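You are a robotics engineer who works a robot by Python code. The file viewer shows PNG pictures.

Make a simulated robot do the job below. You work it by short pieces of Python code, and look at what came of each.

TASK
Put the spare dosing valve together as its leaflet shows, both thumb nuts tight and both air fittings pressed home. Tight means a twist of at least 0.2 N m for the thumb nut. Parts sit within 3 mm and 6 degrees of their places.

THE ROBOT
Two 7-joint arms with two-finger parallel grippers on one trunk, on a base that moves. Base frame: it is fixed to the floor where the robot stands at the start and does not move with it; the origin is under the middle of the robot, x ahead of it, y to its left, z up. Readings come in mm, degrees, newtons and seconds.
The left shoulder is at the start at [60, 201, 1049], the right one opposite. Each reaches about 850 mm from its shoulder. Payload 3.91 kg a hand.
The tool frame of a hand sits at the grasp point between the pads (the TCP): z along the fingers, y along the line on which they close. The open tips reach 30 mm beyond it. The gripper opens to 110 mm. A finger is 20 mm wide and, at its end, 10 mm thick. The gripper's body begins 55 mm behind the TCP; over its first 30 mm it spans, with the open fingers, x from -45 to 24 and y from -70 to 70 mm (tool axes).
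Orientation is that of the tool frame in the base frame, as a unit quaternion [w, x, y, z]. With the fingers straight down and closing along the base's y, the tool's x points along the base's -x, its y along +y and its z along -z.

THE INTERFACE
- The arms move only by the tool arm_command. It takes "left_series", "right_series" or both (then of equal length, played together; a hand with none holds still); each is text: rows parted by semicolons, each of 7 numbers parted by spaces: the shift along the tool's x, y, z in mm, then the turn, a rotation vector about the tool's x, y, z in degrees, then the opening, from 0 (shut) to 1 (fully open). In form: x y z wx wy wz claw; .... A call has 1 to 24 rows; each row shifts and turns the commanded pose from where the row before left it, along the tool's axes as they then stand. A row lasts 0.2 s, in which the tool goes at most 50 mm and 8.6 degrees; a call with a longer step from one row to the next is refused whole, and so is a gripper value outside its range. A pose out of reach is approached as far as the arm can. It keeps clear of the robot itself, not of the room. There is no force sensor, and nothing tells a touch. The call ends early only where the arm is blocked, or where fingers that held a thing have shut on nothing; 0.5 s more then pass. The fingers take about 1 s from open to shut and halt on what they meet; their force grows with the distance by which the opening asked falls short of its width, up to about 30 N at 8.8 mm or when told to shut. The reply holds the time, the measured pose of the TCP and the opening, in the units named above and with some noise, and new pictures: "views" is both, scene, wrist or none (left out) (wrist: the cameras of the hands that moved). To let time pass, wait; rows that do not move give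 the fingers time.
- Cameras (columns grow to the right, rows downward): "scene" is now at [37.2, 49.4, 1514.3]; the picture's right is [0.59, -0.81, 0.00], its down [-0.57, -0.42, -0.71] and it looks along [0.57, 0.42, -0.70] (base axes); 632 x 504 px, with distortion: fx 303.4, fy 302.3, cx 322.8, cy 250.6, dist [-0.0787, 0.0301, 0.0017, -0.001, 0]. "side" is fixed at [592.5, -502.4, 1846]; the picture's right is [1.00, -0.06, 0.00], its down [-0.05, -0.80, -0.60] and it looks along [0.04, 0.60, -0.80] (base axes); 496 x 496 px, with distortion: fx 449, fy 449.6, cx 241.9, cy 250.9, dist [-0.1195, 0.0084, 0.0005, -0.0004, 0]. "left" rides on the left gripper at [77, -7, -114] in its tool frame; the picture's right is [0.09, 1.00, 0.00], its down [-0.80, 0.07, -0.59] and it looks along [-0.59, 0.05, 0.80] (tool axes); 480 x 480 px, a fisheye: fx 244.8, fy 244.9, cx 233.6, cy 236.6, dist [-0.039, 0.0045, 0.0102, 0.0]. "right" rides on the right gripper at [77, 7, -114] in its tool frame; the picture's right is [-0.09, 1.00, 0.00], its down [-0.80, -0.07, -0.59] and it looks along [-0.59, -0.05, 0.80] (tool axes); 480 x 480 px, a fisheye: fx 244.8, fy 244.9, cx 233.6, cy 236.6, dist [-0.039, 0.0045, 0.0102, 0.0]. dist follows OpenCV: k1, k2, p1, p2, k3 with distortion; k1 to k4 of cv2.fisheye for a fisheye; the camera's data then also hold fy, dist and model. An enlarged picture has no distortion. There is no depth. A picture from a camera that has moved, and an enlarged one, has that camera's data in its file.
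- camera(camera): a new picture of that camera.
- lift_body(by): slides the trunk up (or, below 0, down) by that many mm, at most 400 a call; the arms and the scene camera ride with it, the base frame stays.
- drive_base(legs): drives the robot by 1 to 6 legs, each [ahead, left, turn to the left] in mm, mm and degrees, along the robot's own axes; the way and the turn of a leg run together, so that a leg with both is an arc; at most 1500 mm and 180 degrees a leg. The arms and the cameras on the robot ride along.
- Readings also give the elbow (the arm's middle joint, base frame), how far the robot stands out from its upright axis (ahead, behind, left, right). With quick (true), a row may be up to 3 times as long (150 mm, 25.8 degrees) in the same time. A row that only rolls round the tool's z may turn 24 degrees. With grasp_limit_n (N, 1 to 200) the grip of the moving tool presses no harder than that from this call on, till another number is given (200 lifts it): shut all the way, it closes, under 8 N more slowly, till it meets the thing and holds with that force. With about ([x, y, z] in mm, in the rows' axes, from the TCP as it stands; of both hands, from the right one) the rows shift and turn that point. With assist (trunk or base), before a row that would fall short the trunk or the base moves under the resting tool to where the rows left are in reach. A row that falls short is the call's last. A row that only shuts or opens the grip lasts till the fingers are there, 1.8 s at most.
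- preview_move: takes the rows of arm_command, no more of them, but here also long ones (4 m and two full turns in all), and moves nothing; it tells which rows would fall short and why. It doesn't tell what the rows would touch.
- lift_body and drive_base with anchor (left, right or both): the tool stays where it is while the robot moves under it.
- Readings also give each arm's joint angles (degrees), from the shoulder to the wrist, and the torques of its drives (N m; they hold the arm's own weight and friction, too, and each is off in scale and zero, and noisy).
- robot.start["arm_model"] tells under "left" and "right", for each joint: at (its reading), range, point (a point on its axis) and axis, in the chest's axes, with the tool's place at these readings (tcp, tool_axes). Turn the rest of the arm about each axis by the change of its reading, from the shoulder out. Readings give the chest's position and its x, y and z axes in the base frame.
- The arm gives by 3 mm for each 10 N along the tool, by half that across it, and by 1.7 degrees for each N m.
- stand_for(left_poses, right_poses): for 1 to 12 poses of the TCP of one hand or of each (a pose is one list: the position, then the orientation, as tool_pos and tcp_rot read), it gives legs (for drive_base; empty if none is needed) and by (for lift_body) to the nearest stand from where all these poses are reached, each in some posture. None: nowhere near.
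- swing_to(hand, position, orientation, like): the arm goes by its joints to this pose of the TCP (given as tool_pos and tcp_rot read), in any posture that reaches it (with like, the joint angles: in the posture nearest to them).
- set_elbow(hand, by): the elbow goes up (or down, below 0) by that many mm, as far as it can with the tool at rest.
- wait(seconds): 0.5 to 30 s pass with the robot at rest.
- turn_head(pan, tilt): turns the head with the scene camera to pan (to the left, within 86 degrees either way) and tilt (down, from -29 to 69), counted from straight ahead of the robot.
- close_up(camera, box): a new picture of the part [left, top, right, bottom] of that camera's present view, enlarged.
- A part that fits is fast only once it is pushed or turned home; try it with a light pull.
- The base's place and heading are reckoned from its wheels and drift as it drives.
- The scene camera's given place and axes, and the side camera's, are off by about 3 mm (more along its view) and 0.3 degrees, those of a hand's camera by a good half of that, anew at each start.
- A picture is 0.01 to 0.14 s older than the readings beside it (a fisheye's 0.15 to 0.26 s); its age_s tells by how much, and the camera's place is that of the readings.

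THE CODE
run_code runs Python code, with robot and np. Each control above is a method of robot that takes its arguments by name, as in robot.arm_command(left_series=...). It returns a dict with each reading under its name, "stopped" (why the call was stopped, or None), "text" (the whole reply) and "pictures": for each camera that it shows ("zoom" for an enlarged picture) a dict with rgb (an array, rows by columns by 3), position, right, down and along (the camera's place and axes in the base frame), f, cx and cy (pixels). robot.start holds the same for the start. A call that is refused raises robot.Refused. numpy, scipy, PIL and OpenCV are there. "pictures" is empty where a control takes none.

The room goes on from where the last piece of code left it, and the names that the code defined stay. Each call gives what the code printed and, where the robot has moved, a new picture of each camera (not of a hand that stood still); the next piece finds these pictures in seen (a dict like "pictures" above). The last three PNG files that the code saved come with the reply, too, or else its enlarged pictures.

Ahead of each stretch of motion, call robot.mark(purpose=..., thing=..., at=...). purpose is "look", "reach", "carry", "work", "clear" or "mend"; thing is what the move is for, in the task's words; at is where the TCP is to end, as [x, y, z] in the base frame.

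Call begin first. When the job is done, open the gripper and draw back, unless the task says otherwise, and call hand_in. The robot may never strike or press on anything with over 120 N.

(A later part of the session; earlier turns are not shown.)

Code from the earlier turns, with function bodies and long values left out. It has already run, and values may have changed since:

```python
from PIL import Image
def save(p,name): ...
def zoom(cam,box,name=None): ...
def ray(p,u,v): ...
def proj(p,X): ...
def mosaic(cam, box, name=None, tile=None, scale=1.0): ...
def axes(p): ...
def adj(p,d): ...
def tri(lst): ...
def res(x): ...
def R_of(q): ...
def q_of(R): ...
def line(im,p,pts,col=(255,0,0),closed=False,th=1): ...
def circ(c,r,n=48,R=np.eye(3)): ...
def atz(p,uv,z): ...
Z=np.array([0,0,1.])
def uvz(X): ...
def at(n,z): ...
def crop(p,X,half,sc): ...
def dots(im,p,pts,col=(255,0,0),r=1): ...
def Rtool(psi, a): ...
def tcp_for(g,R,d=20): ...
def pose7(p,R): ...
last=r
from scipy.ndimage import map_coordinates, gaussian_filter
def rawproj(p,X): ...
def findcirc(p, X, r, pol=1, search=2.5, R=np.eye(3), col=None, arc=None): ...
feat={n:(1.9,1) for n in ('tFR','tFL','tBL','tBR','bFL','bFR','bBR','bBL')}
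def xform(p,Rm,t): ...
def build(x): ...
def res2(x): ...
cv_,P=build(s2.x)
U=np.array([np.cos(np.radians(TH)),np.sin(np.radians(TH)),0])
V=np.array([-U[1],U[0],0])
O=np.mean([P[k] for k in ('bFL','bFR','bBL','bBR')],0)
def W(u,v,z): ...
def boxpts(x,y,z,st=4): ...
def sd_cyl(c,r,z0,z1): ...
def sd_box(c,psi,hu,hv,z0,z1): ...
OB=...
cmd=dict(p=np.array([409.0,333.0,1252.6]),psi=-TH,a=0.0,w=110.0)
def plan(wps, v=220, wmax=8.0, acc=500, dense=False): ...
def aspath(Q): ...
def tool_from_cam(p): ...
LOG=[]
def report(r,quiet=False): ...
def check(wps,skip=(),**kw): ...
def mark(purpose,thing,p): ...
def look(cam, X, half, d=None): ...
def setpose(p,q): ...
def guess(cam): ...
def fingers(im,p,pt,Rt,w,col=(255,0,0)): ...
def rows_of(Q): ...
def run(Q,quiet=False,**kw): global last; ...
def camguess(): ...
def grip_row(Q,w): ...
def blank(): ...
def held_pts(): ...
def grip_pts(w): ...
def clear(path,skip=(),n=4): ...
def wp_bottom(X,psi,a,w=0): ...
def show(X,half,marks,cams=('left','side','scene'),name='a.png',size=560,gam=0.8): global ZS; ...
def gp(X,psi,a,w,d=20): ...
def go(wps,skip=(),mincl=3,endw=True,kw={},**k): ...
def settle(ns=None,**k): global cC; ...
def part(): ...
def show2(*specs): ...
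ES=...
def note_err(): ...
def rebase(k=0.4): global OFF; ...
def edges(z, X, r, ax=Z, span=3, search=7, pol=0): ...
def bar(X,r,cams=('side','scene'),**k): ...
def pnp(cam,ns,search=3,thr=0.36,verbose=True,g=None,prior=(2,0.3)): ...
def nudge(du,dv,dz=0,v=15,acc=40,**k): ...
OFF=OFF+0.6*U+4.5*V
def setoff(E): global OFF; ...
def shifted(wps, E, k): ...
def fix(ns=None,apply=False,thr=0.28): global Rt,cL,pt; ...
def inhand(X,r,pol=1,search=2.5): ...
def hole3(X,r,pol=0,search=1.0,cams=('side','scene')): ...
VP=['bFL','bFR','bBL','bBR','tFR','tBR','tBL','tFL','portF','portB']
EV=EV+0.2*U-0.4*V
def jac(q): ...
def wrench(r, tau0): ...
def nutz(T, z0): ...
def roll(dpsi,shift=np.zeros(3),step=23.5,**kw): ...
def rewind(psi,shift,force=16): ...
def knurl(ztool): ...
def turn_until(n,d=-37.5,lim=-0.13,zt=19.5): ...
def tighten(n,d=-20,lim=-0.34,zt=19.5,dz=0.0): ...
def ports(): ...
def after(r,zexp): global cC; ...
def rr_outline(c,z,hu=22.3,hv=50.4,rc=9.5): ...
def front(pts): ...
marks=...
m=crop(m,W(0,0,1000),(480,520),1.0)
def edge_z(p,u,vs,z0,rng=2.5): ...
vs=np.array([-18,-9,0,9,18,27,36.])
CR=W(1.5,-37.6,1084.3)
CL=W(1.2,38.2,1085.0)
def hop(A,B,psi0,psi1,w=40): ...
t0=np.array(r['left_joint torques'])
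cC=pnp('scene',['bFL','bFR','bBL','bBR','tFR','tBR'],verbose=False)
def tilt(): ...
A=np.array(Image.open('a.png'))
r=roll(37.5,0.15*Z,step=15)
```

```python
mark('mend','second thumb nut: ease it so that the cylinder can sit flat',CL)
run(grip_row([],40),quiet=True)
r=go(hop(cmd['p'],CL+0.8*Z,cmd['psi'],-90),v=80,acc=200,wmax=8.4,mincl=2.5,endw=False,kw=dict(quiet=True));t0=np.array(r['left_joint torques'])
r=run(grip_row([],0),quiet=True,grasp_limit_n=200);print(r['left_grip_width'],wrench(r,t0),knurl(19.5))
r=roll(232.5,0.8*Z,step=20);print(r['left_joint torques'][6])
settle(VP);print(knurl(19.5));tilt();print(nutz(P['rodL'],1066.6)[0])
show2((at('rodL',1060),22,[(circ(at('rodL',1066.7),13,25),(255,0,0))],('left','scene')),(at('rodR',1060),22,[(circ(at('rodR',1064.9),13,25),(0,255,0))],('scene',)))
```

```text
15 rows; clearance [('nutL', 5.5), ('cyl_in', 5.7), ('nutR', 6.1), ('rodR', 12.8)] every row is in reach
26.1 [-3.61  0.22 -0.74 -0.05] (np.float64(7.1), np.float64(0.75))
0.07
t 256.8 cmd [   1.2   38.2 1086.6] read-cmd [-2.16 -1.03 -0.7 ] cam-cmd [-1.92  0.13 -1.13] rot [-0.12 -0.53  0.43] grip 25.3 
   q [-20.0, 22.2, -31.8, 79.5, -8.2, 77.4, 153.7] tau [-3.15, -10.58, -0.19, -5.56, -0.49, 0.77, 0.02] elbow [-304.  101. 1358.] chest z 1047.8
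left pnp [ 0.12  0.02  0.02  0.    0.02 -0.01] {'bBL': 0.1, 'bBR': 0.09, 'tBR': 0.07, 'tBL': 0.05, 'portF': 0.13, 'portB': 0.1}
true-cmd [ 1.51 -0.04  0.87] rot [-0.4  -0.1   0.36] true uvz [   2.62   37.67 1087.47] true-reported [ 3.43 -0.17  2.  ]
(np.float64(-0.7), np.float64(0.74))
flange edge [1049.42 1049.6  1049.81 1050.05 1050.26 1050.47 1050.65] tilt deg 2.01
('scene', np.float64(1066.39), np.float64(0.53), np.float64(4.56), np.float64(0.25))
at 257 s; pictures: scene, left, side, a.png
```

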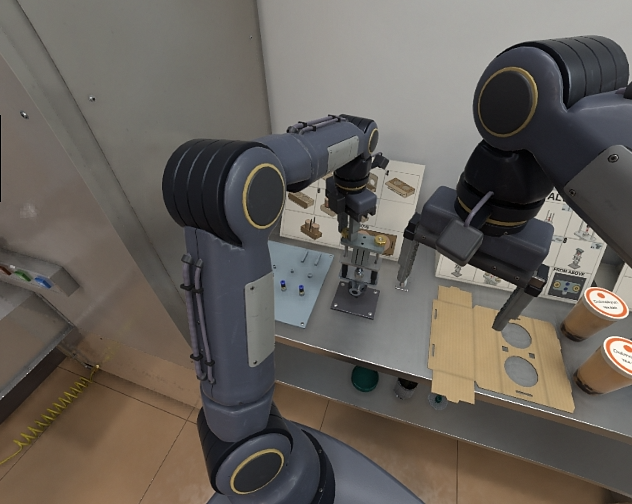

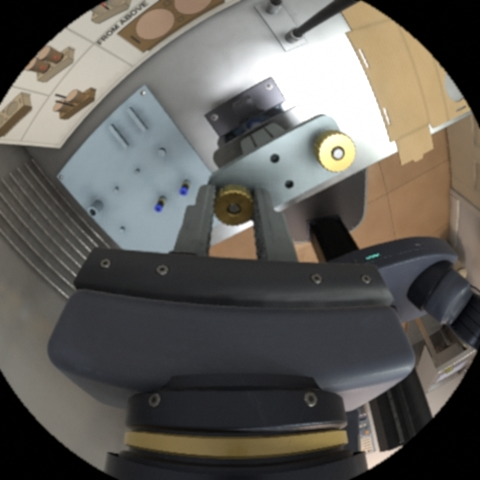

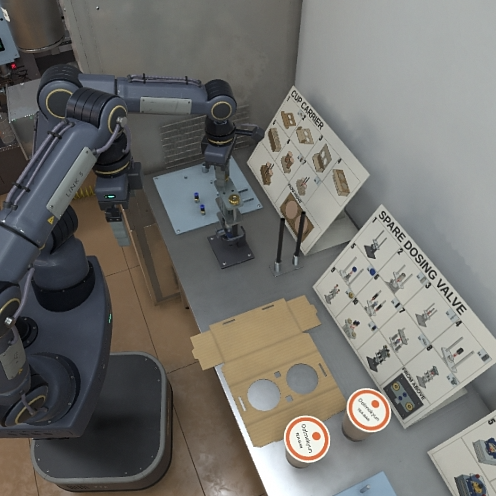

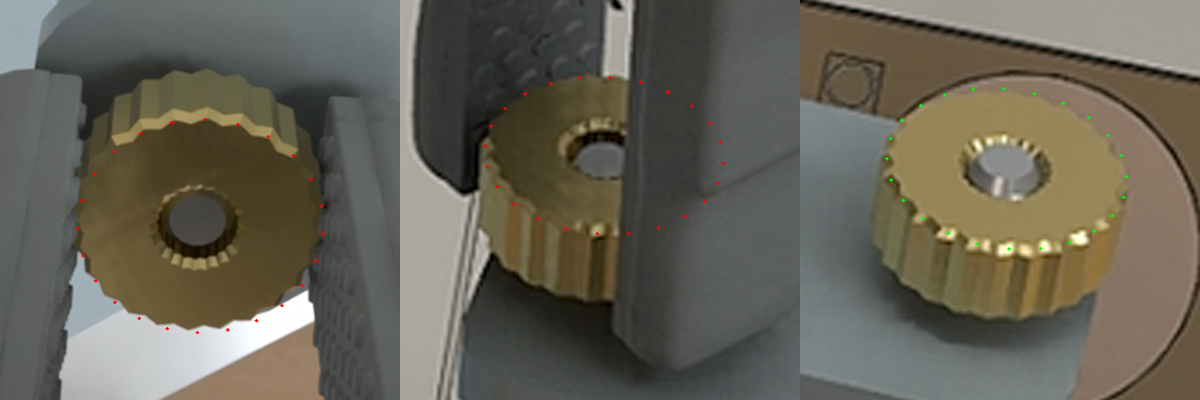

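```python
mark('mend','first thumb nut: ease it so that the cylinder sits flat',CR)
run(grip_row([],40),quiet=True)
r=go(hop(cmd['p'],CR-0.5*U,cmd['psi'],-30),v=80,acc=200,wmax=8.4,mincl=2.5,endw=False,kw=dict(quiet=True));t0=np.array(r['left_joint torques'])
r=run(grip_row([],0),quiet=True,grasp_limit_n=200);print(r['left_grip_width'],wrench(r,t0),knurl(19.5))
def slow(d,n=2):
    Q=np.array([np.r_[cmd['p'],cmd['psi']+d*(i+1)/n,cmd['a'],cmd['w']] for i in range(n)]);return run(Q,quiet=True)
for i in range(4):
    r=slow(10);print(cmd['psi'],r['left_joint torques'][6],r['left_grip_width'],knurl(19.5))
blank()
```

```text
23 rows; clearance [('cyl_in', 5.0), ('nutL', 5.7), ('nutR', 5.9), ('rodR', 12.8)] every row is in reach
25.6 [-1.59 -1.07 -0.58  0.04] (np.float64(-7.2), np.float64(0.78))
-20.0 0.25 25.6 (np.float64(-6.9), np.float64(0.78))
-10.0 0.18 25.6 (np.float64(-7.4), np.float64(0.77))
0.0 0.13 25.6 (np.float64(-7.0), np.float64(0.79))
10.0 0.12 25.6 (np.float64(-6.6), np.float64(0.79))
at 266 s; pictures: scene, left, side, a.png
```

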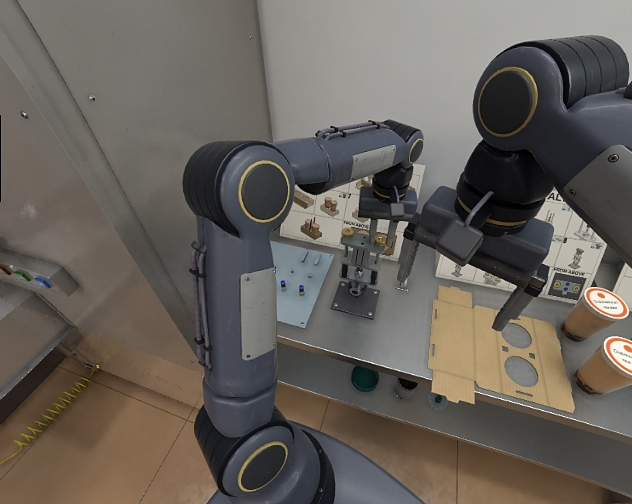

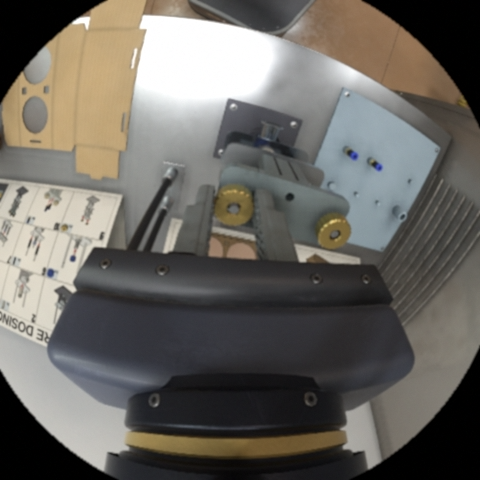

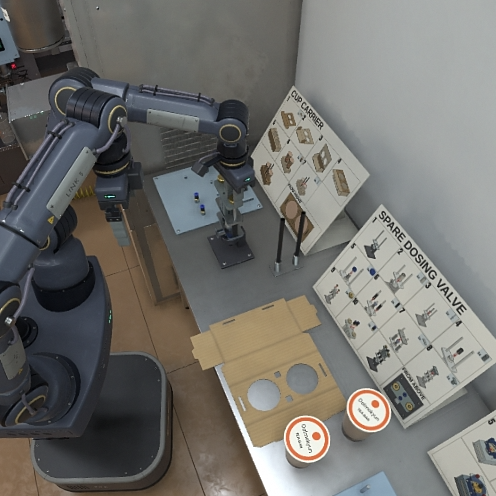

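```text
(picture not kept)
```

```python
r=roll(140,0.5*Z,step=20);print(r['left_joint torques'][6])
settle(VP);print(knurl(19.5));tilt()
show2((at('rodR',1060),22,[(circ(at('rodR',1065.3),13,25),(255,0,0))],('left','scene')),(at('rodL',1055),22,[(circ(at('rodL',1066.9),13,25),(0,255,0))],('scene',)))
```

```text
0.01
t 268.9 cmd [   1.   -37.6 1084.8] read-cmd [-2.28 -0.6  -1.2 ] cam-cmd [-1.56  0.94 -1.43] rot [ 0.08 -0.7   0.45] grip 25.6 
   q [-27.7, 28.0, -32.6, 77.1, -5.6, 77.4, 168.7] tau [-4.14, -11.47, -0.27, -5.16, -0.32, 0.86, 0.02] elbow [-295.   60. 1355.] chest z 1047.9
left pnp [ 0.04  0.05  0.01 -0.01  0.01  0.01] {'bFR': 0.03, 'bBL': 0.18, 'bBR': 0.11, 'tBR': 0.14, 'tBL': 0.08, 'portB': 0.06}
true-cmd [ 0.8  -0.66 -0.41] rot [ 0.01 -0.38  0.38] true uvz [   1.55  -38.48 1084.39] true-reported [ 2.36 -1.59  1.02]
(np.float64(-6.9), np.float64(0.77))
flange edge [1049.93 1050.02 1050.11 1050.23 1050.32 1050.41 1050.53] tilt deg 0.95
at 269 s; pictures: scene, left, side, a.png
```

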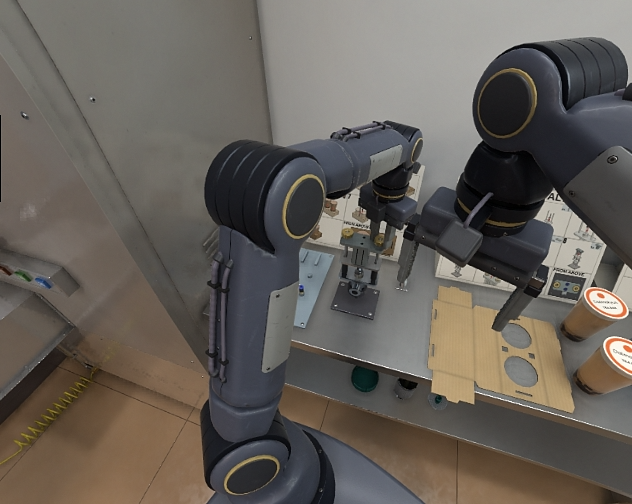

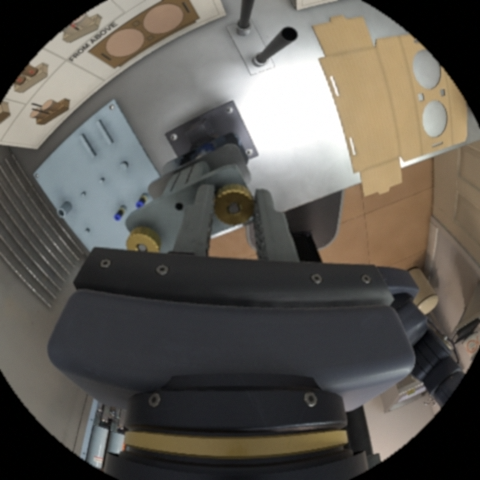

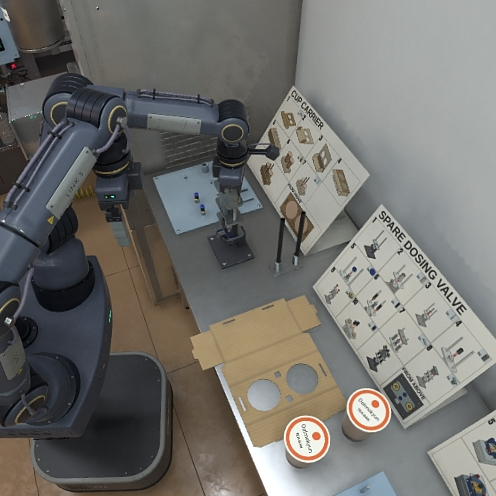

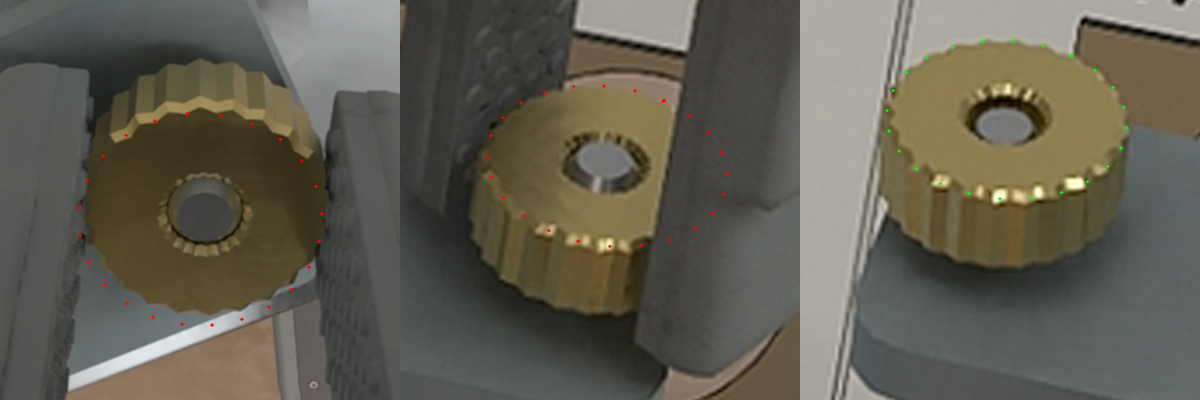

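```python
def edge_u(p,u0,vs,z,rng=2.0):
    out=[];us=np.arange(-rng,rng,0.03)
    for v in vs:
        pts=np.array([[W(u0+du,v+dv,z) for du in us] for dv in np.linspace(-2.5,2.5,9)]);uv=proj(p,pts)
        pr=np.stack([map_coordinates(p['rgb'][...,c].astype(float),[uv[...,1],uv[...,0]],order=1).mean(0) for c in range(3)],1)
        out.append(u0+us[np.linalg.norm(gaussian_filter(pr,(8,0),order=(1,0)),axis=1).argmax()])
    return np.array(out)
mark('work','second thumb nut: screw it down',CL)
run(grip_row([],40),quiet=True)
CL=W(0.8,38.2,1085.0)
r=go(hop(cmd['p'],CL+1.3*Z,cmd['psi'],150),v=80,acc=160,mincl=2.5,endw=False,kw=dict(quiet=True));t0=np.array(r['left_joint torques'])
r=run(grip_row([],0),quiet=True,grasp_limit_n=25);print(r['left_grip_width'],wrench(r,t0),knurl(19.5),r['left_joint angles'][6])
r=roll(-333,-1.3*Z);zn,tq=after(r,1065.3);print(knurl(19.5));tilt()
show2((at('rodL',1060),22,[(circ(at('rodL',1065.7),13,25),(255,0,0))],('scene',)),(at('rodR',1060),22,[(circ(at('rodR',1065.3),13,25),(0,255,0))],('scene','side')))
```

```text
10 rows; clearance [('cyl_in', 5.7), ('nutR', 5.9), ('nutL', 6.1), ('rodR', 13.0)] every row is in reach
25.7 [-2.22 -0.72  0.04 -0.04] (np.float64(6.1), np.float64(0.75)) 160.0
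[-3.04, -12.53, 2.05, -4.95, -0.12, -0.02, -0.06] j7 -158.3 25.4 ('scene', np.float64(1065.42), np.float64(0.09), np.float64(4.4), np.float64(0.43))
(np.float64(1.9), np.float64(0.77))
flange edge [1049.75 1049.81 1049.84 1049.93 1050.05 1050.11 1050.11] tilt deg 0.64
at 276 s; pictures: scene, left, side, a.png
```

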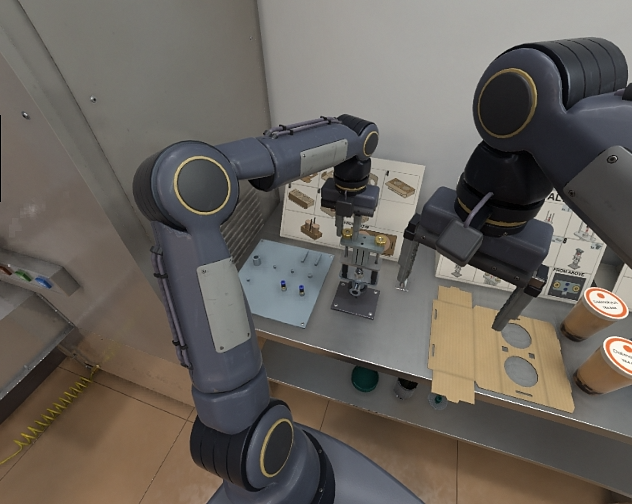

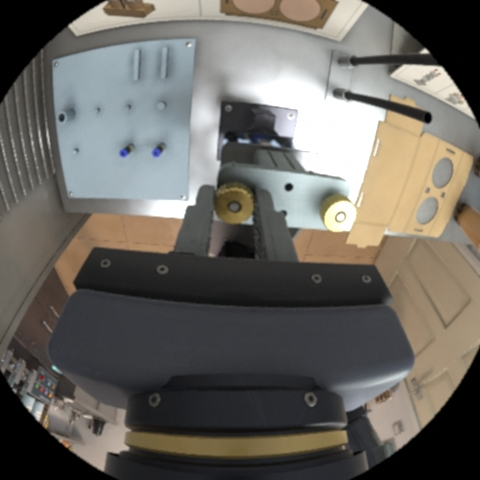

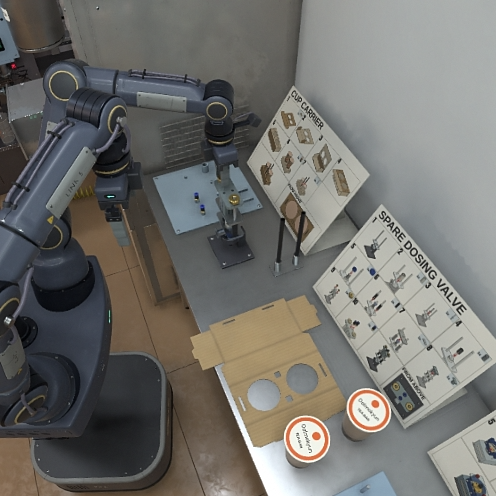

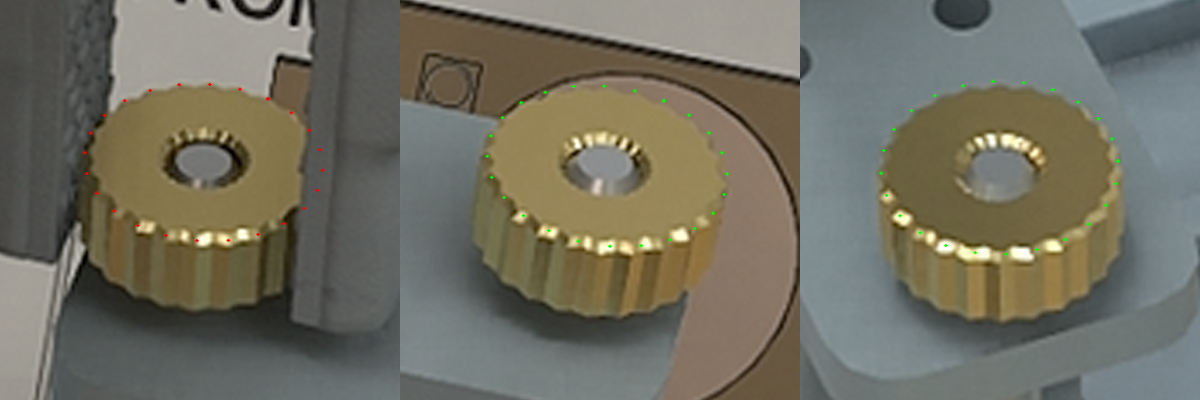

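```python
t0=rewind(150,-0.3*Z,force=200);k0=knurl(19.5)
r=roll(-127.5,-0.5*Z,step=20);print(cmd['psi'],r['left_joint torques'][6],k0,knurl(19.5),wrench(r,t0))
def tighten(n,d=-20,lim=-0.34,zt=19.5,dz=0.0):
    k0=knurl(zt)[0]
    for i in range(n):
        if cmd['psi']+d<-190: print('end of stroke');break
        r=roll(d,dz*Z,step=8);k=knurl(zt);sl=(k0-k[0]+2)%15-2;k0=k[0]
        print(cmd['psi'],'tau7',r['left_joint torques'][6],'grip',r['left_grip_width'],'knurl',k,'slip',round(sl,1),wrench(r,t0))
        if r['left_joint torques'][6]<lim or sl>3: break
tighten(6,d=-23,lim=-0.31,dz=-0.07)
settle(VP);tilt()
show2((at('rodL',1060),22,[(circ(at('rodL',1064.9),13,25),(255,0,0))],('scene','side')),(at('rodR',1060),22,[(circ(at('rodR',1065.3),13,25),(0,255,0))],('scene',)))
```

```text
regrip 25.3 [ 1.73  1.03  0.19 -0.02] j7 159.8 free tau7 -0.03
22.5 -0.08 (np.float64(4.9), np.float64(0.73)) (np.float64(3.0), np.float64(0.78)) [-7.05 -0.22  1.78 -0.07]
-0.5 tau7 -0.02 grip 25.7 knurl (np.float64(2.0), np.float64(0.78)) slip 1.2 [-6.12  1.86  2.21 -0.  ]
-23.5 tau7 -0.06 grip 25.7 knurl (np.float64(1.8), np.float64(0.79)) slip 0.2 [-4.42 -0.37  2.77 -0.04]
-46.5 tau7 -0.02 grip 25.7 knurl (np.float64(1.3), np.float64(0.79)) slip 0.5 [-5.52  1.2   2.1  -0.01]
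-69.5 tau7 -0.07 grip 25.7 knurl (np.float64(1.4), np.float64(0.78)) slip -0.1 [-8.31  0.3   2.73 -0.06]
-92.5 tau7 -0.28 grip 25.7 knurl (np.float64(-6.0), np.float64(0.71)) slip 7.4 [-7.16 -0.24  2.84 -0.27]
t 288.3 cmd [   0.8    38.2  1083.85] read-cmd [-2.09  2.   -1.45] cam-cmd [-2.5   1.95 -1.43] rot [-0.14 -0.48  0.66] grip 25.6 
   q [5.5, 19.8, 3.7, 80.2, -21.7, 79.3, -71.2] tau [-4.8, -13.29, 2.6, -5.06, 0.2, 0.64, -0.29] elbow [-295.  152. 1343.] chest z 1048.8
left pnp [ 0.01  0.08  0.08 -0.01 -0.01 -0.01] {'bFL': 0.09, 'bBL': 0.05, 'tFR': 0.1, 'tBR': 0.11, 'portF': 0.11, 'portB': 0.08}
true-cmd [-0.37 -0.28 -0.8 ] rot [ 0.26 -0.3   0.56] true uvz [   0.36   38.05 1083.05] true-reported [ 2.13 -2.23  0.63]
flange edge [1049.78 1049.81 1049.81 1049.87 1049.93 1049.96 1049.96] tilt deg 0.33
at 288 s; pictures: scene, left, side, a.png
```

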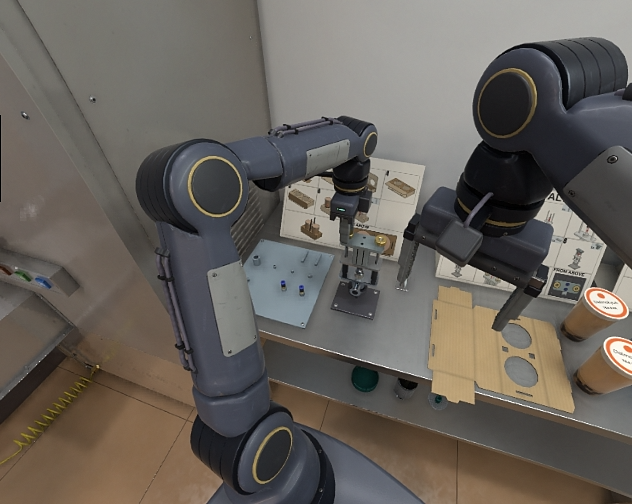

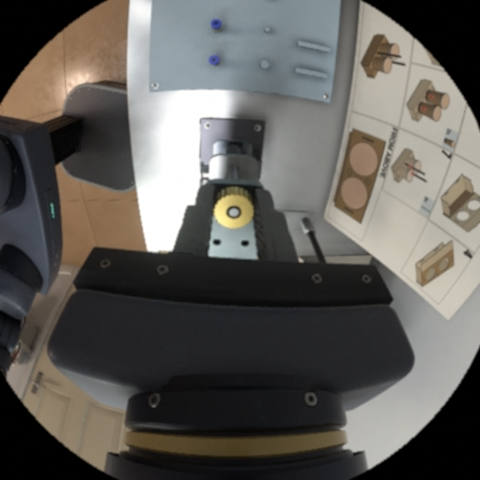

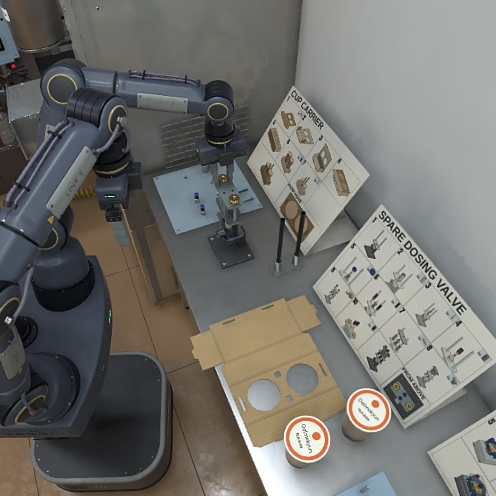

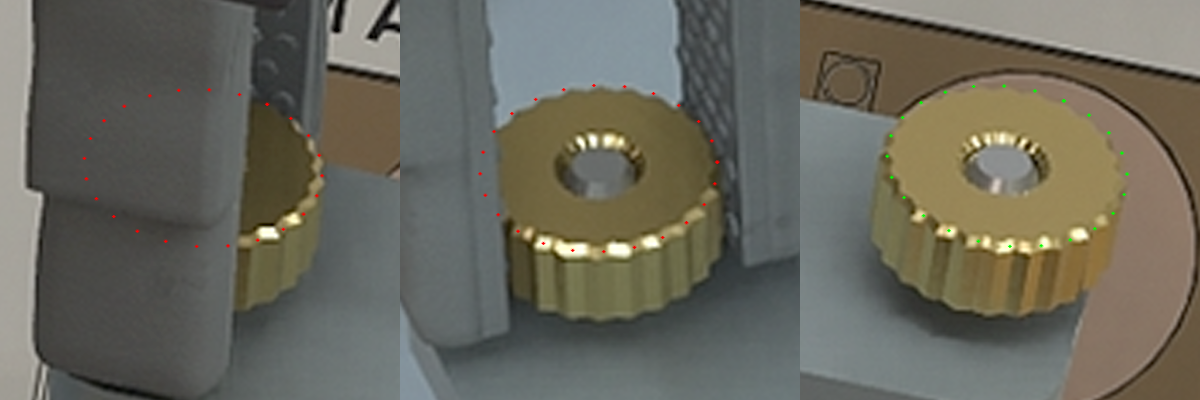

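```python
print(knurl(18.5))
for i in range(3):
    r=slow(-8,2);print(cmd['psi'],r['left_joint torques'][6],r['left_grip_width'],knurl(18.5),wrench(r,t0))
    if r['left_joint torques'][6]<-0.36: break
settle(VP);print(knurl(18.5));tilt()
show2((at('rodL',1060),22,[(circ(at('rodL',1064.9),13,25),(255,0,0))],('left','side')))
```

```text
(np.float64(5.4), np.float64(0.76))
-100.5 -0.2 25.7 (np.float64(-2.5), np.float64(0.78)) [-7.72 -2.56  0.67 -0.19]
-108.5 -0.09 25.3 (np.float64(5.6), np.float64(0.78)) [-8.15 -0.62  3.   -0.08]
-116.5 -0.41 25.3 (np.float64(-1.8), np.float64(0.77)) [-8.11 -0.15  3.21 -0.4 ]
t 291.0 cmd [   0.8    38.2  1083.85] read-cmd [-3.19  0.6  -1.25] cam-cmd [-2.58  0.64 -1.96] rot [ 0.14 -0.24  0.64] grip 25.7 
   q [7.7, 20.2, 7.3, 80.1, -23.2, 80.0, -93.9] tau [-4.85, -12.92, 2.56, -5.32, 0.18, 1.22, -0.41] elbow [-294.  154. 1342.] chest z 1048.8
left pnp [-0.01 -0.53 -0.14  0.09  0.01  0.01] {'bFL': 0.05, 'bBL': 0.15, 'bBR': 0.3, 'tFR': 0.16, 'tBR': 0.25, 'portF': 0.1}
true-cmd [ 0.08 -1.57 -0.45] rot [ 0.43 -0.12  0.54] true uvz [   0.37   36.69 1083.4 ] true-reported [ 2.66 -2.21  1.51]
(np.float64(-3.6), np.float64(0.77))
flange edge [1049.81 1049.84 1049.84 1049.9  1049.96 1049.99 1050.02] tilt deg 0.36
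at 291 s; pictures: scene, left, side, a.png
```

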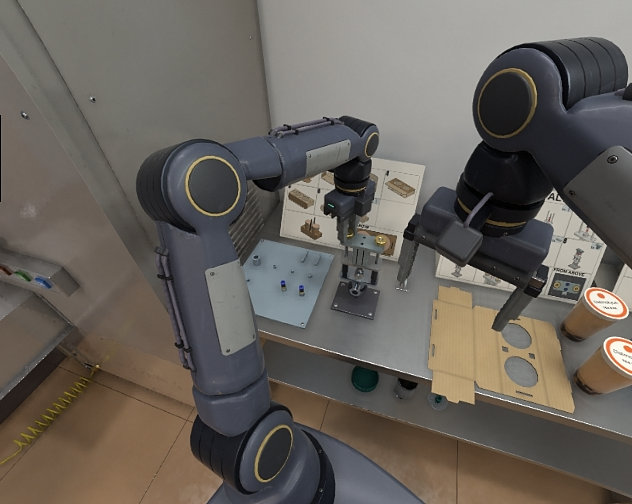

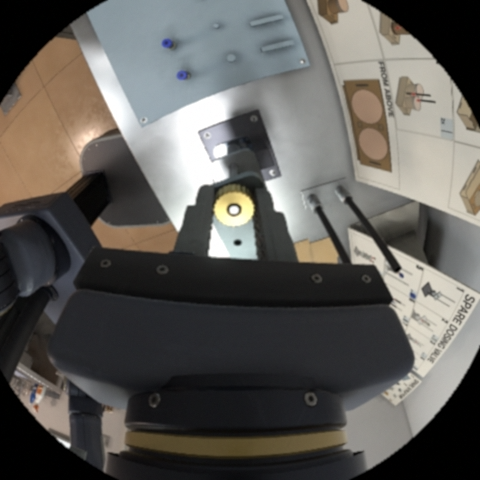

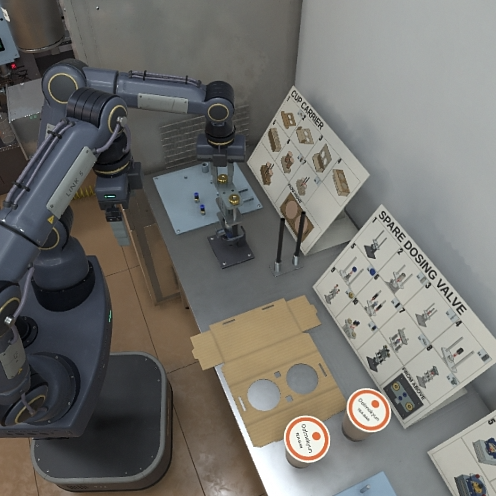

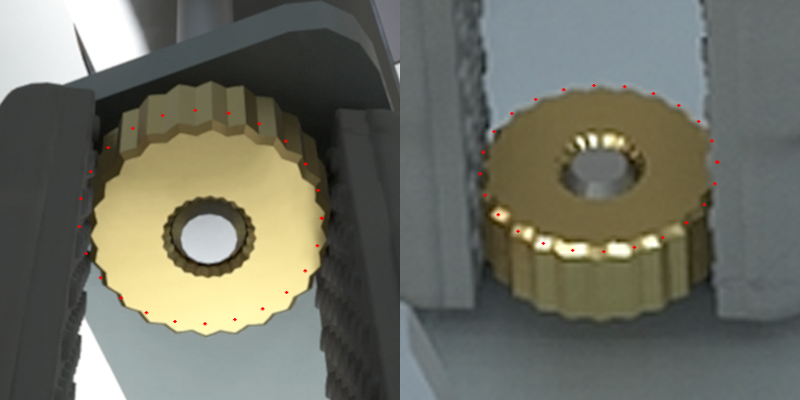

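```python
mark('work','first thumb nut: tighten it',CR)
run(grip_row([],40),quiet=True)
OB['nutL']=sd_cyl(P['rodL'],13.7,1049,1065)
r=go(hop(cmd['p']+0.5*Z,CR-0.5*U+0.7*Z,cmd['psi'],40),v=80,acc=200,wmax=8.4,mincl=2.5,endw=False,kw=dict(quiet=True));t0=np.array(r['left_joint torques'])
r=run(grip_row([],0),quiet=True,grasp_limit_n=200);print(r['left_grip_width'],wrench(r,t0),knurl(19.5))
r=roll(-152,-0.6*Z,step=20);print(cmd['psi'],r['left_joint torques'][6],knurl(19.5),wrench(r,t0))
for i in range(7):
    r=slow(-10,2);print(cmd['psi'],r['left_joint torques'][6],r['left_grip_width'],knurl(19.5),wrench(r,t0))
    if r['left_joint torques'][6]<-0.34: break
settle(VP);print(knurl(19.5));tilt()
show2((at('rodR',1060),22,[(circ(at('rodR',1064.8),13,25),(255,0,0))],('scene','side')),(at('rodL',1060),22,[(circ(at('rodL',1064.8),13,25),(0,255,0))],('scene',)))
```

```text
21 rows; clearance [('cyl_in', 4.7), ('nutL', 5.9), ('nutR', 6.0), ('rodR', 12.5)] every row is in reach
25.9 [-1.63  1.46  0.67 -0.07] (np.float64(2.6), np.float64(0.79))
-112.0 -0.42 (np.float64(-2.2), np.float64(0.46)) [-6.64 -0.35  1.47 -0.45]
-122.0 -0.26 25.9 (np.float64(4.6), np.float64(0.74)) [-5.83  0.73 -0.08 -0.29]
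-132.0 -0.13 25.6 (np.float64(-5.4), np.float64(0.73)) [-5.98  1.28  2.28 -0.16]
-142.0 -0.36 25.3 (np.float64(-1.5), np.float64(0.73)) [-5.79  1.8   2.57 -0.39]
t 301.9 cmd [   1.   -37.6 1084.4] read-cmd [-2.98 -0.9  -0.2 ] cam-cmd [-2.95  0.14 -0.91] rot [-0.21 -0.41  0.38] grip 25.3 
   q [4.6, 25.9, 16.1, 77.1, -27.0, 81.9, -108.0] tau [-5.24, -14.25, 2.56, -5.33, -0.07, 0.9, -0.25] elbow [-264.  137. 1329.] chest z 1049.6
left pnp [ 0.08  0.17  0.37 -0.04 -0.02 -0.03] {'bBL': 0.15, 'bBR': 0.09, 'tFR': 0.06, 'portF': 0.04, 'portB': 0.05}
true-cmd [-0.64 -0.92 -0.54] rot [-0.08 -0.4   0.28] true uvz [   0.1   -38.27 1083.86] true-reported [ 2.31 -1.06  0.37]
(np.float64(-2.1), np.float64(0.73))
flange edge [1050.05 1050.14 1050.14 1050.17 1050.2  1050.23 1050.23] tilt deg 0.27
at 302 s; pictures: scene, left, side, a.png
```

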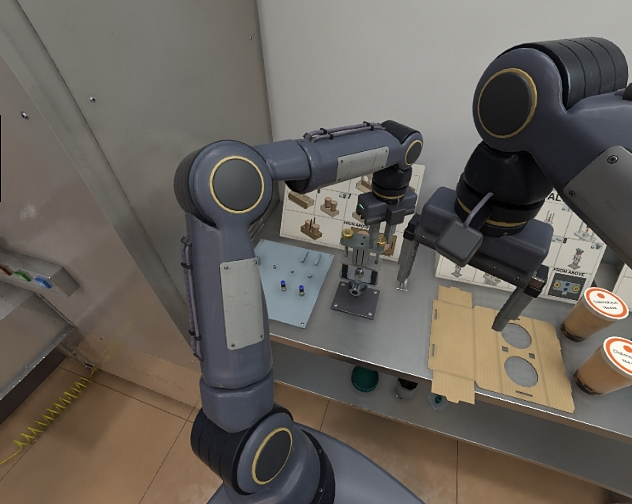

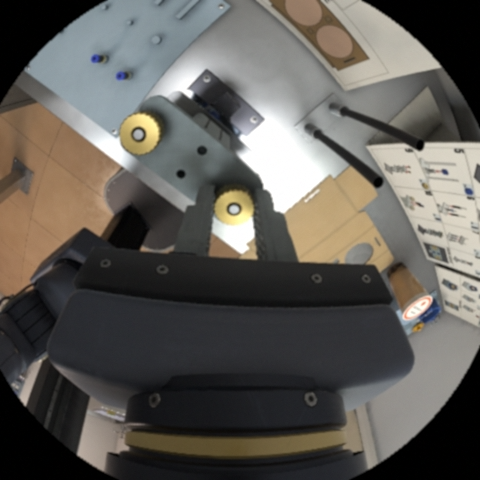

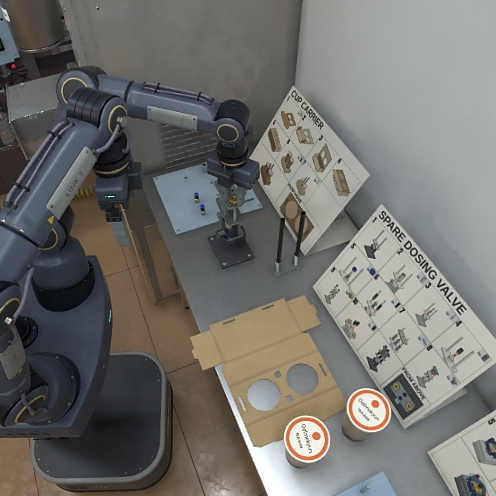

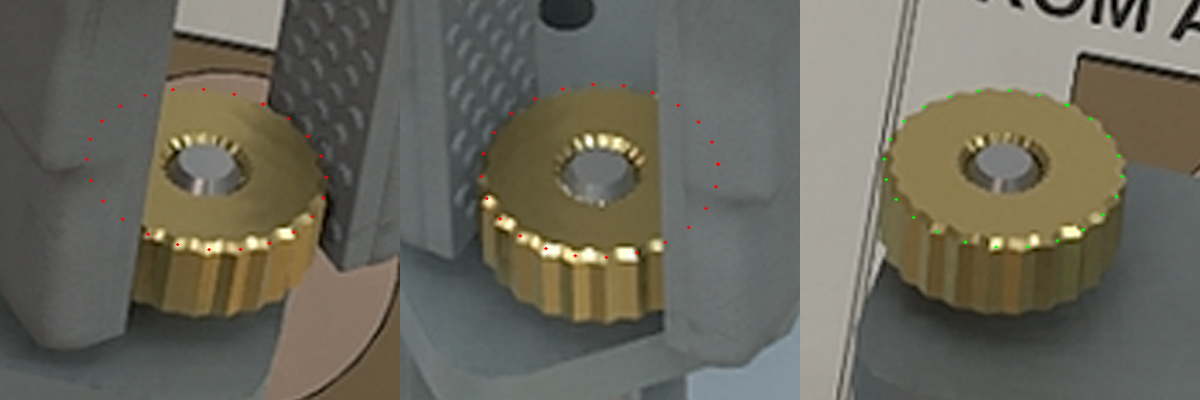

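```python
mark('clear','first thumb nut',cmd['p']+[0,0,30])
run(grip_row([],40),quiet=True)
ET=np.array([3.3,-5.3,1.6]);EV=EV-0.4*U;setoff(ET)
mark('reach','first air fitting',gp(at('fit2',845),-10,0,26,30)[0])
wps=shifted([gp(at('rodR',1076),-135,0,40,30),gp(W(-20,15,1098),-112,0,38,30),gp(W(-32,130,1030),-60,0,30,30),gp(at('fit2',920),-18,0,27,30),gp(at('fit2',868),-10,0,27,30)],EV,1)
go(wps,v=130,acc=300,wmax=8.3,endw=False,kw=dict(quiet=True))
settle(['tFR','tBR','tBL','tFL','bFL','bBL','bFR','fit1','fit2']);note_err()
h=inhand(P['fit2'],2.8)
ports()
show2((W(0,0,1005),75,[],('scene','side')),(at('fit2',848),22,[(circ(P['fit2'],2.8,9),(255,0,0))],('left','scene')))
```

```text
20 rows; clearance [('nutR', 5.7), ('cyl_in', 6.5), ('fit2', 8.7), ('rodR', 15.6)] every row is in reach
t 307.7 cmd [-29.93 149.34 898.  ] read-cmd [-4.61  0.37 -3.1 ] cam-cmd [-4.17  2.78 -3.48] rot [ 0.19 -0.2   0.32] grip 26.4 
   q [18.0, 25.9, -10.2, 100.7, -18.9, 45.7, -5.5] tau [-4.23, -13.95, 1.33, -4.99, 0.04, -0.04, -0.01] elbow [-261.  169. 1321.] chest z 1048.9
left pnp [-0.37 -0.34  0.03  0.1  -0.11 -0.01] {'tFR': 0.04, 'bFL': 0.08, 'bFR': 0.04, 'fit1': 0.02, 'fit2': 0.02}
true-cmd [-1.78  0.18 -0.7 ] rot [ 0.2  -0.29  0.18] true uvz [-31.56 150.08 897.3 ] true-reported [ 2.38 -2.6   2.78]
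E [ 1.52 -5.12  0.9 ] mean [ 3.09 -5.23  1.28]
r 2.96 s 0.40 [-29.93 149.36 861.97] in tool [-1.53 -0.53 35.34]
portF [ -10.17    0.75 1049.14] [np.float64(0.06372214491216933), np.float64(0.06372214491207077)]
portB [  11.7     0.72 1049.18] [np.float64(0.07764015233796505), np.float64(0.07764015233798047)]
at 308 s; pictures: scene, left, side, a.png
```

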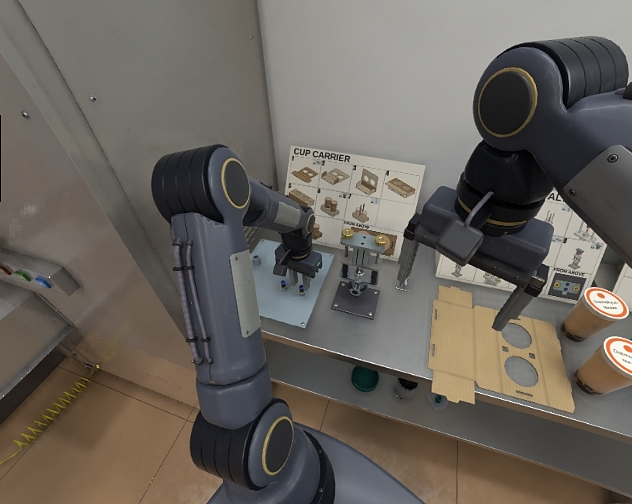

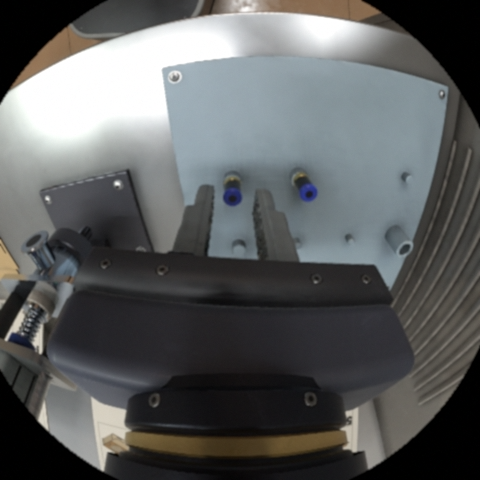

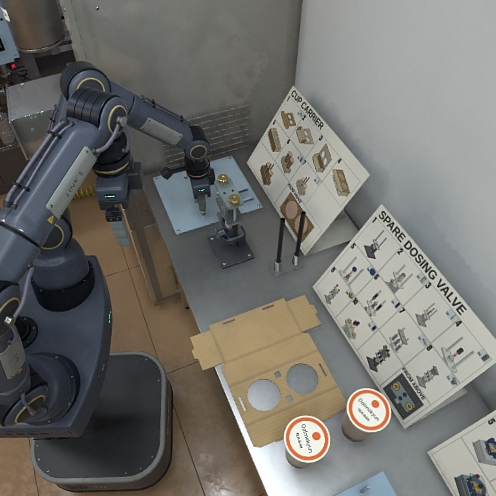

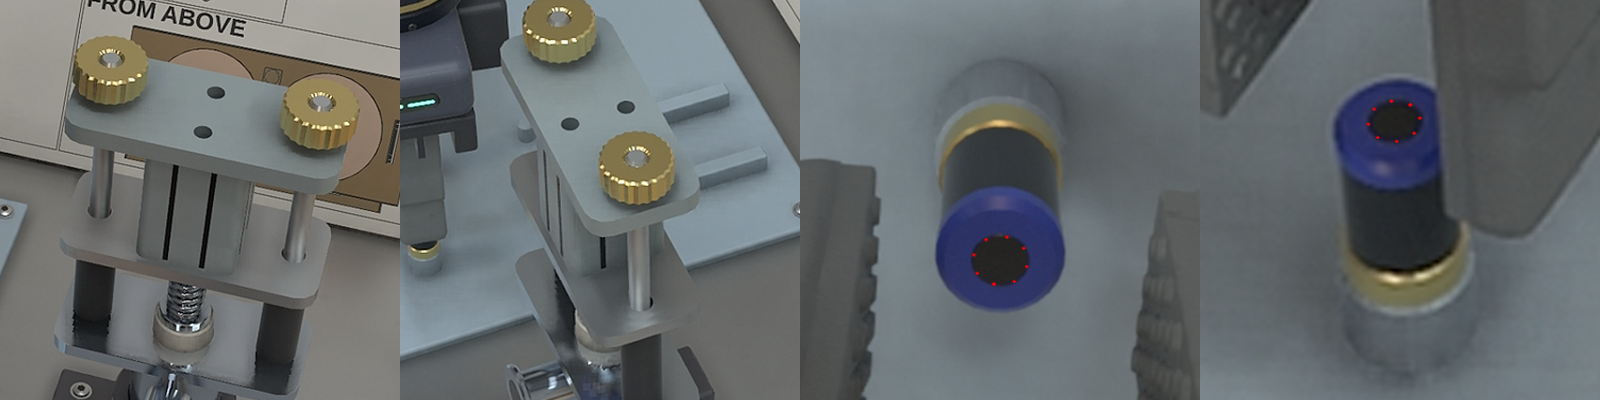

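```python
setoff(0.6*ET+0.4*np.array(ES[-1]))
Q=plan([gp(at('fit2',862),-10,0,27,30),gp(at('fit2',844.5),-10,0,23,30)],v=45,acc=120)
run(grip_row(Q,0),grasp_limit_n=30)
TL=['tFR','tBR','tBL','tFL','bFL','bBL','bFR','fit1']
fix(TL);note_err()
h=inhand(P['fit2'],2.9);feat.pop('fit2')
assert 11<last['left_grip_width']<15
held=dict(top=h,ax=np.array([0,0,-1.]),L=36,r=6.7)
del OB['fit2'];p0=cmd['p']+EV-OFF;setoff(EV)
T=P['portB']
wps=[(p0+[0,0,45],-10,0,0),wp_bottom(W(-24,130,1020),-6,0),wp_bottom(W(2,45,1095),-1,0),wp_bottom(T+[0,0,28],0,0),wp_bottom(T+[0,0,4],0,0)]
mark('carry','first air fitting into the rear port',wp_bottom(T+[0,0,-9],0,0)[0])
go(wps,skip=('tray',),v=160,acc=170,endw=False,kw=dict(quiet=True))
settle(VP);top,bot,ax=part()
show(T+[0,0,12],22,[(circ(top,2.9,9),(255,0,0)),(circ(bot+9.5*ax,7,17),(255,0,0)),(circ(bot+1*ax,2.7,9),(255,0,0)),(circ(T,3.25,13),(0,255,0))],size=520)
```

```text
t 309.7 cmd [-29.93 149.34 874.5 ] read-cmd [-0.11  1.67 -1.3 ] cam-cmd [-0.81  1.93 -3.73] rot [-0.07 -0.07  0.29] grip 13.1 
   q [18.9, 29.1, -10.4, 100.6, -18.8, 42.6, -5.5] tau [-4.43, -14.44, 1.32, -4.67, 0.03, -0.03, -0.02] elbow [-245.  166. 1306.] chest z 1048.9
left pnp [ 0.08  0.03  0.03 -0.03  0.04  0.02] {'tFR': 0.05, 'bFL': 0.02, 'bFR': 0.01, 'fit1': 0.03}
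true-cmd [ 0.76  0.37 -0.32] rot [ 0.01 -0.1   0.17] true uvz [-29.09 149.45 874.18] true-reported [ 1.57 -1.55  3.41]
E [ 3.35 -4.85  1.  ] mean [ 3.19 -5.3   1.28]
r 2.97 s 0.35 [-29.66 150.03 861.97] in tool [ 0.68  0.48 12.2 ]
17 rows; clearance [('cyl_in', 3.9), ('nutL', 9.9), ('nutR', 10.0), ('rodR', 18.5)] every row is in reach
t 314.1 cmd [  12.38    0.25 1101.39] read-cmd [-2.07 -0.9  -0.69] cam-cmd [-1.64 -0.15 -1.6 ] rot [ 0.01 -0.22 -0.15] grip 12.6 
   q [-4.5, 24.0, -3.3, 73.4, -18.9, 83.3, 22.5] tau [-4.79, -13.24, 1.91, -6.78, 0.02, -0.03, -0.03] elbow [-277.  120. 1342.] chest z 1048.9
left pnp [-0.16 -0.03  0.02  0.   -0.03  0.  ] {'bFL': 0.06, 'bFR': 0.07, 'tFR': 0.15, 'tBR': 0.1, 'tBL': 0.08, 'tFL': 0.07, 'portF': 0.03}
true-cmd [-1.06 -0.67 -0.14] rot [ 0.1  -0.13 -0.16] true uvz [  11.17   -0.04 1101.24] true-reported [ 0.58 -0.52  1.46]
held top [  10.52    0.44 1089.04] bottom [  10.61    0.48 1053.04]
at 314 s; pictures: scene, left, side, a.png
```

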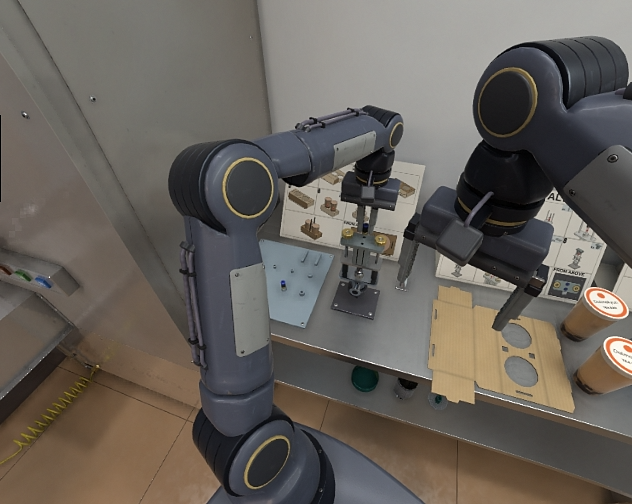

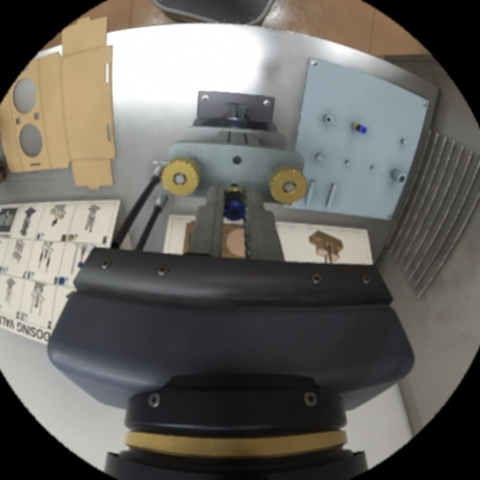

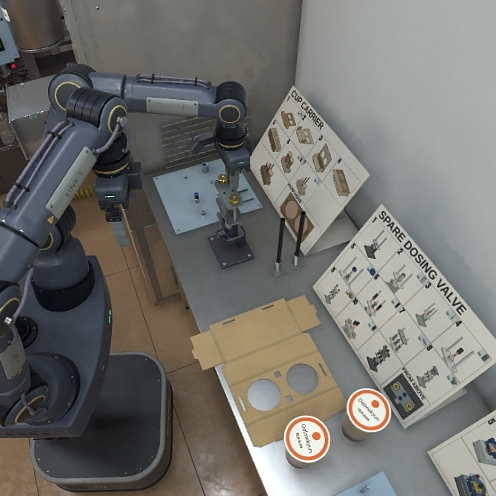

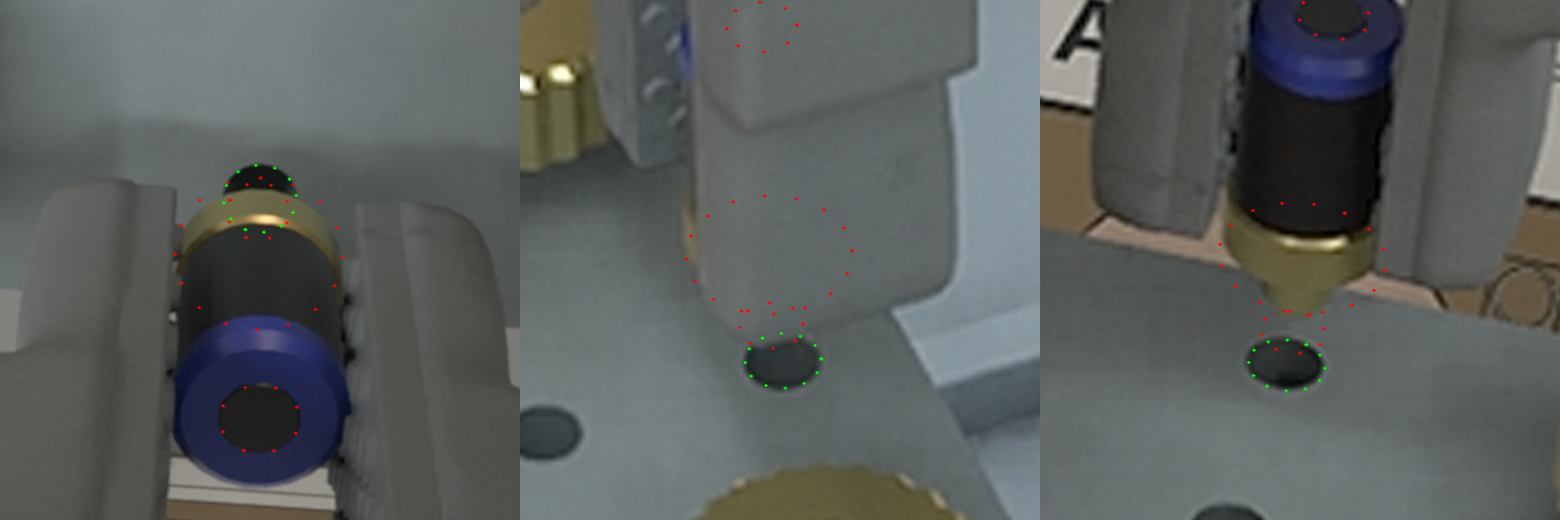

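```python
held['L']=31.5
tau0=(np.array(LOG[-1]['r']['left_joint torques'])+np.array(LOG[-2]['r']['left_joint torques']))/2
d=1.1*U+0.25*V
r=run(plan([(cmd['p']+d-2.5*Z,0,0,0),(cmd['p']+d-11*Z,0,0,0)],v=12,acc=30),quiet=True);print(wrench(r,tau0))
def fitshow(T):
    global top,bot,ax
    settle(VP);top,bot,ax=part();print('wrench',wrench(LOG[-1]['r'],tau0));inhand(top,2.9)
    show(T+[0,0,11],20,[(circ(top,2.9,9),(255,0,0)),(circ(bot+7.8*ax,6.8,17),(255,0,0)),(circ(T,6.8,17),(0,255,0))],size=440)
fitshow(T)
```

```text
[ 0.32  0.17  0.1  -0.02]
t 316.3 cmd [  13.48    0.5  1090.39] read-cmd [-3.03  0.71 -0.79] cam-cmd [-2.58  1.37 -3.16] rot [ 0.13 -0.2  -0.09] grip 12.6 
   q [-4.0, 24.3, -3.4, 74.9, -18.9, 81.3, 22.5] tau [-4.91, -13.28, 1.85, -6.69, 0.04, -0.03, -0.01] elbow [-278.  123. 1340.] chest z 1048.9
left pnp [-0.2   0.05  0.16 -0.01 -0.03 -0.02] {'bFL': 0.12, 'bFR': 0.02, 'tFR': 0.11, 'tBL': 0.11, 'tFL': 0.11, 'portF': 0.09}
true-cmd [-1.56 -0.3  -0.5 ] rot [ 0.09 -0.18 -0.17] true uvz [  11.92    0.71 1089.88] true-reported [ 1.02 -1.67  2.66]
held top [  11.27    1.2  1077.68] bottom [  11.38    1.21 1046.18]
wrench [-0.3  -0.    0.13  0.02]
r 3.00 s 0.33 [  11.29    1.19 1077.68] in tool [ 0.67  0.47 12.2 ]
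at 316 s; pictures: scene, left, side, a.png
```

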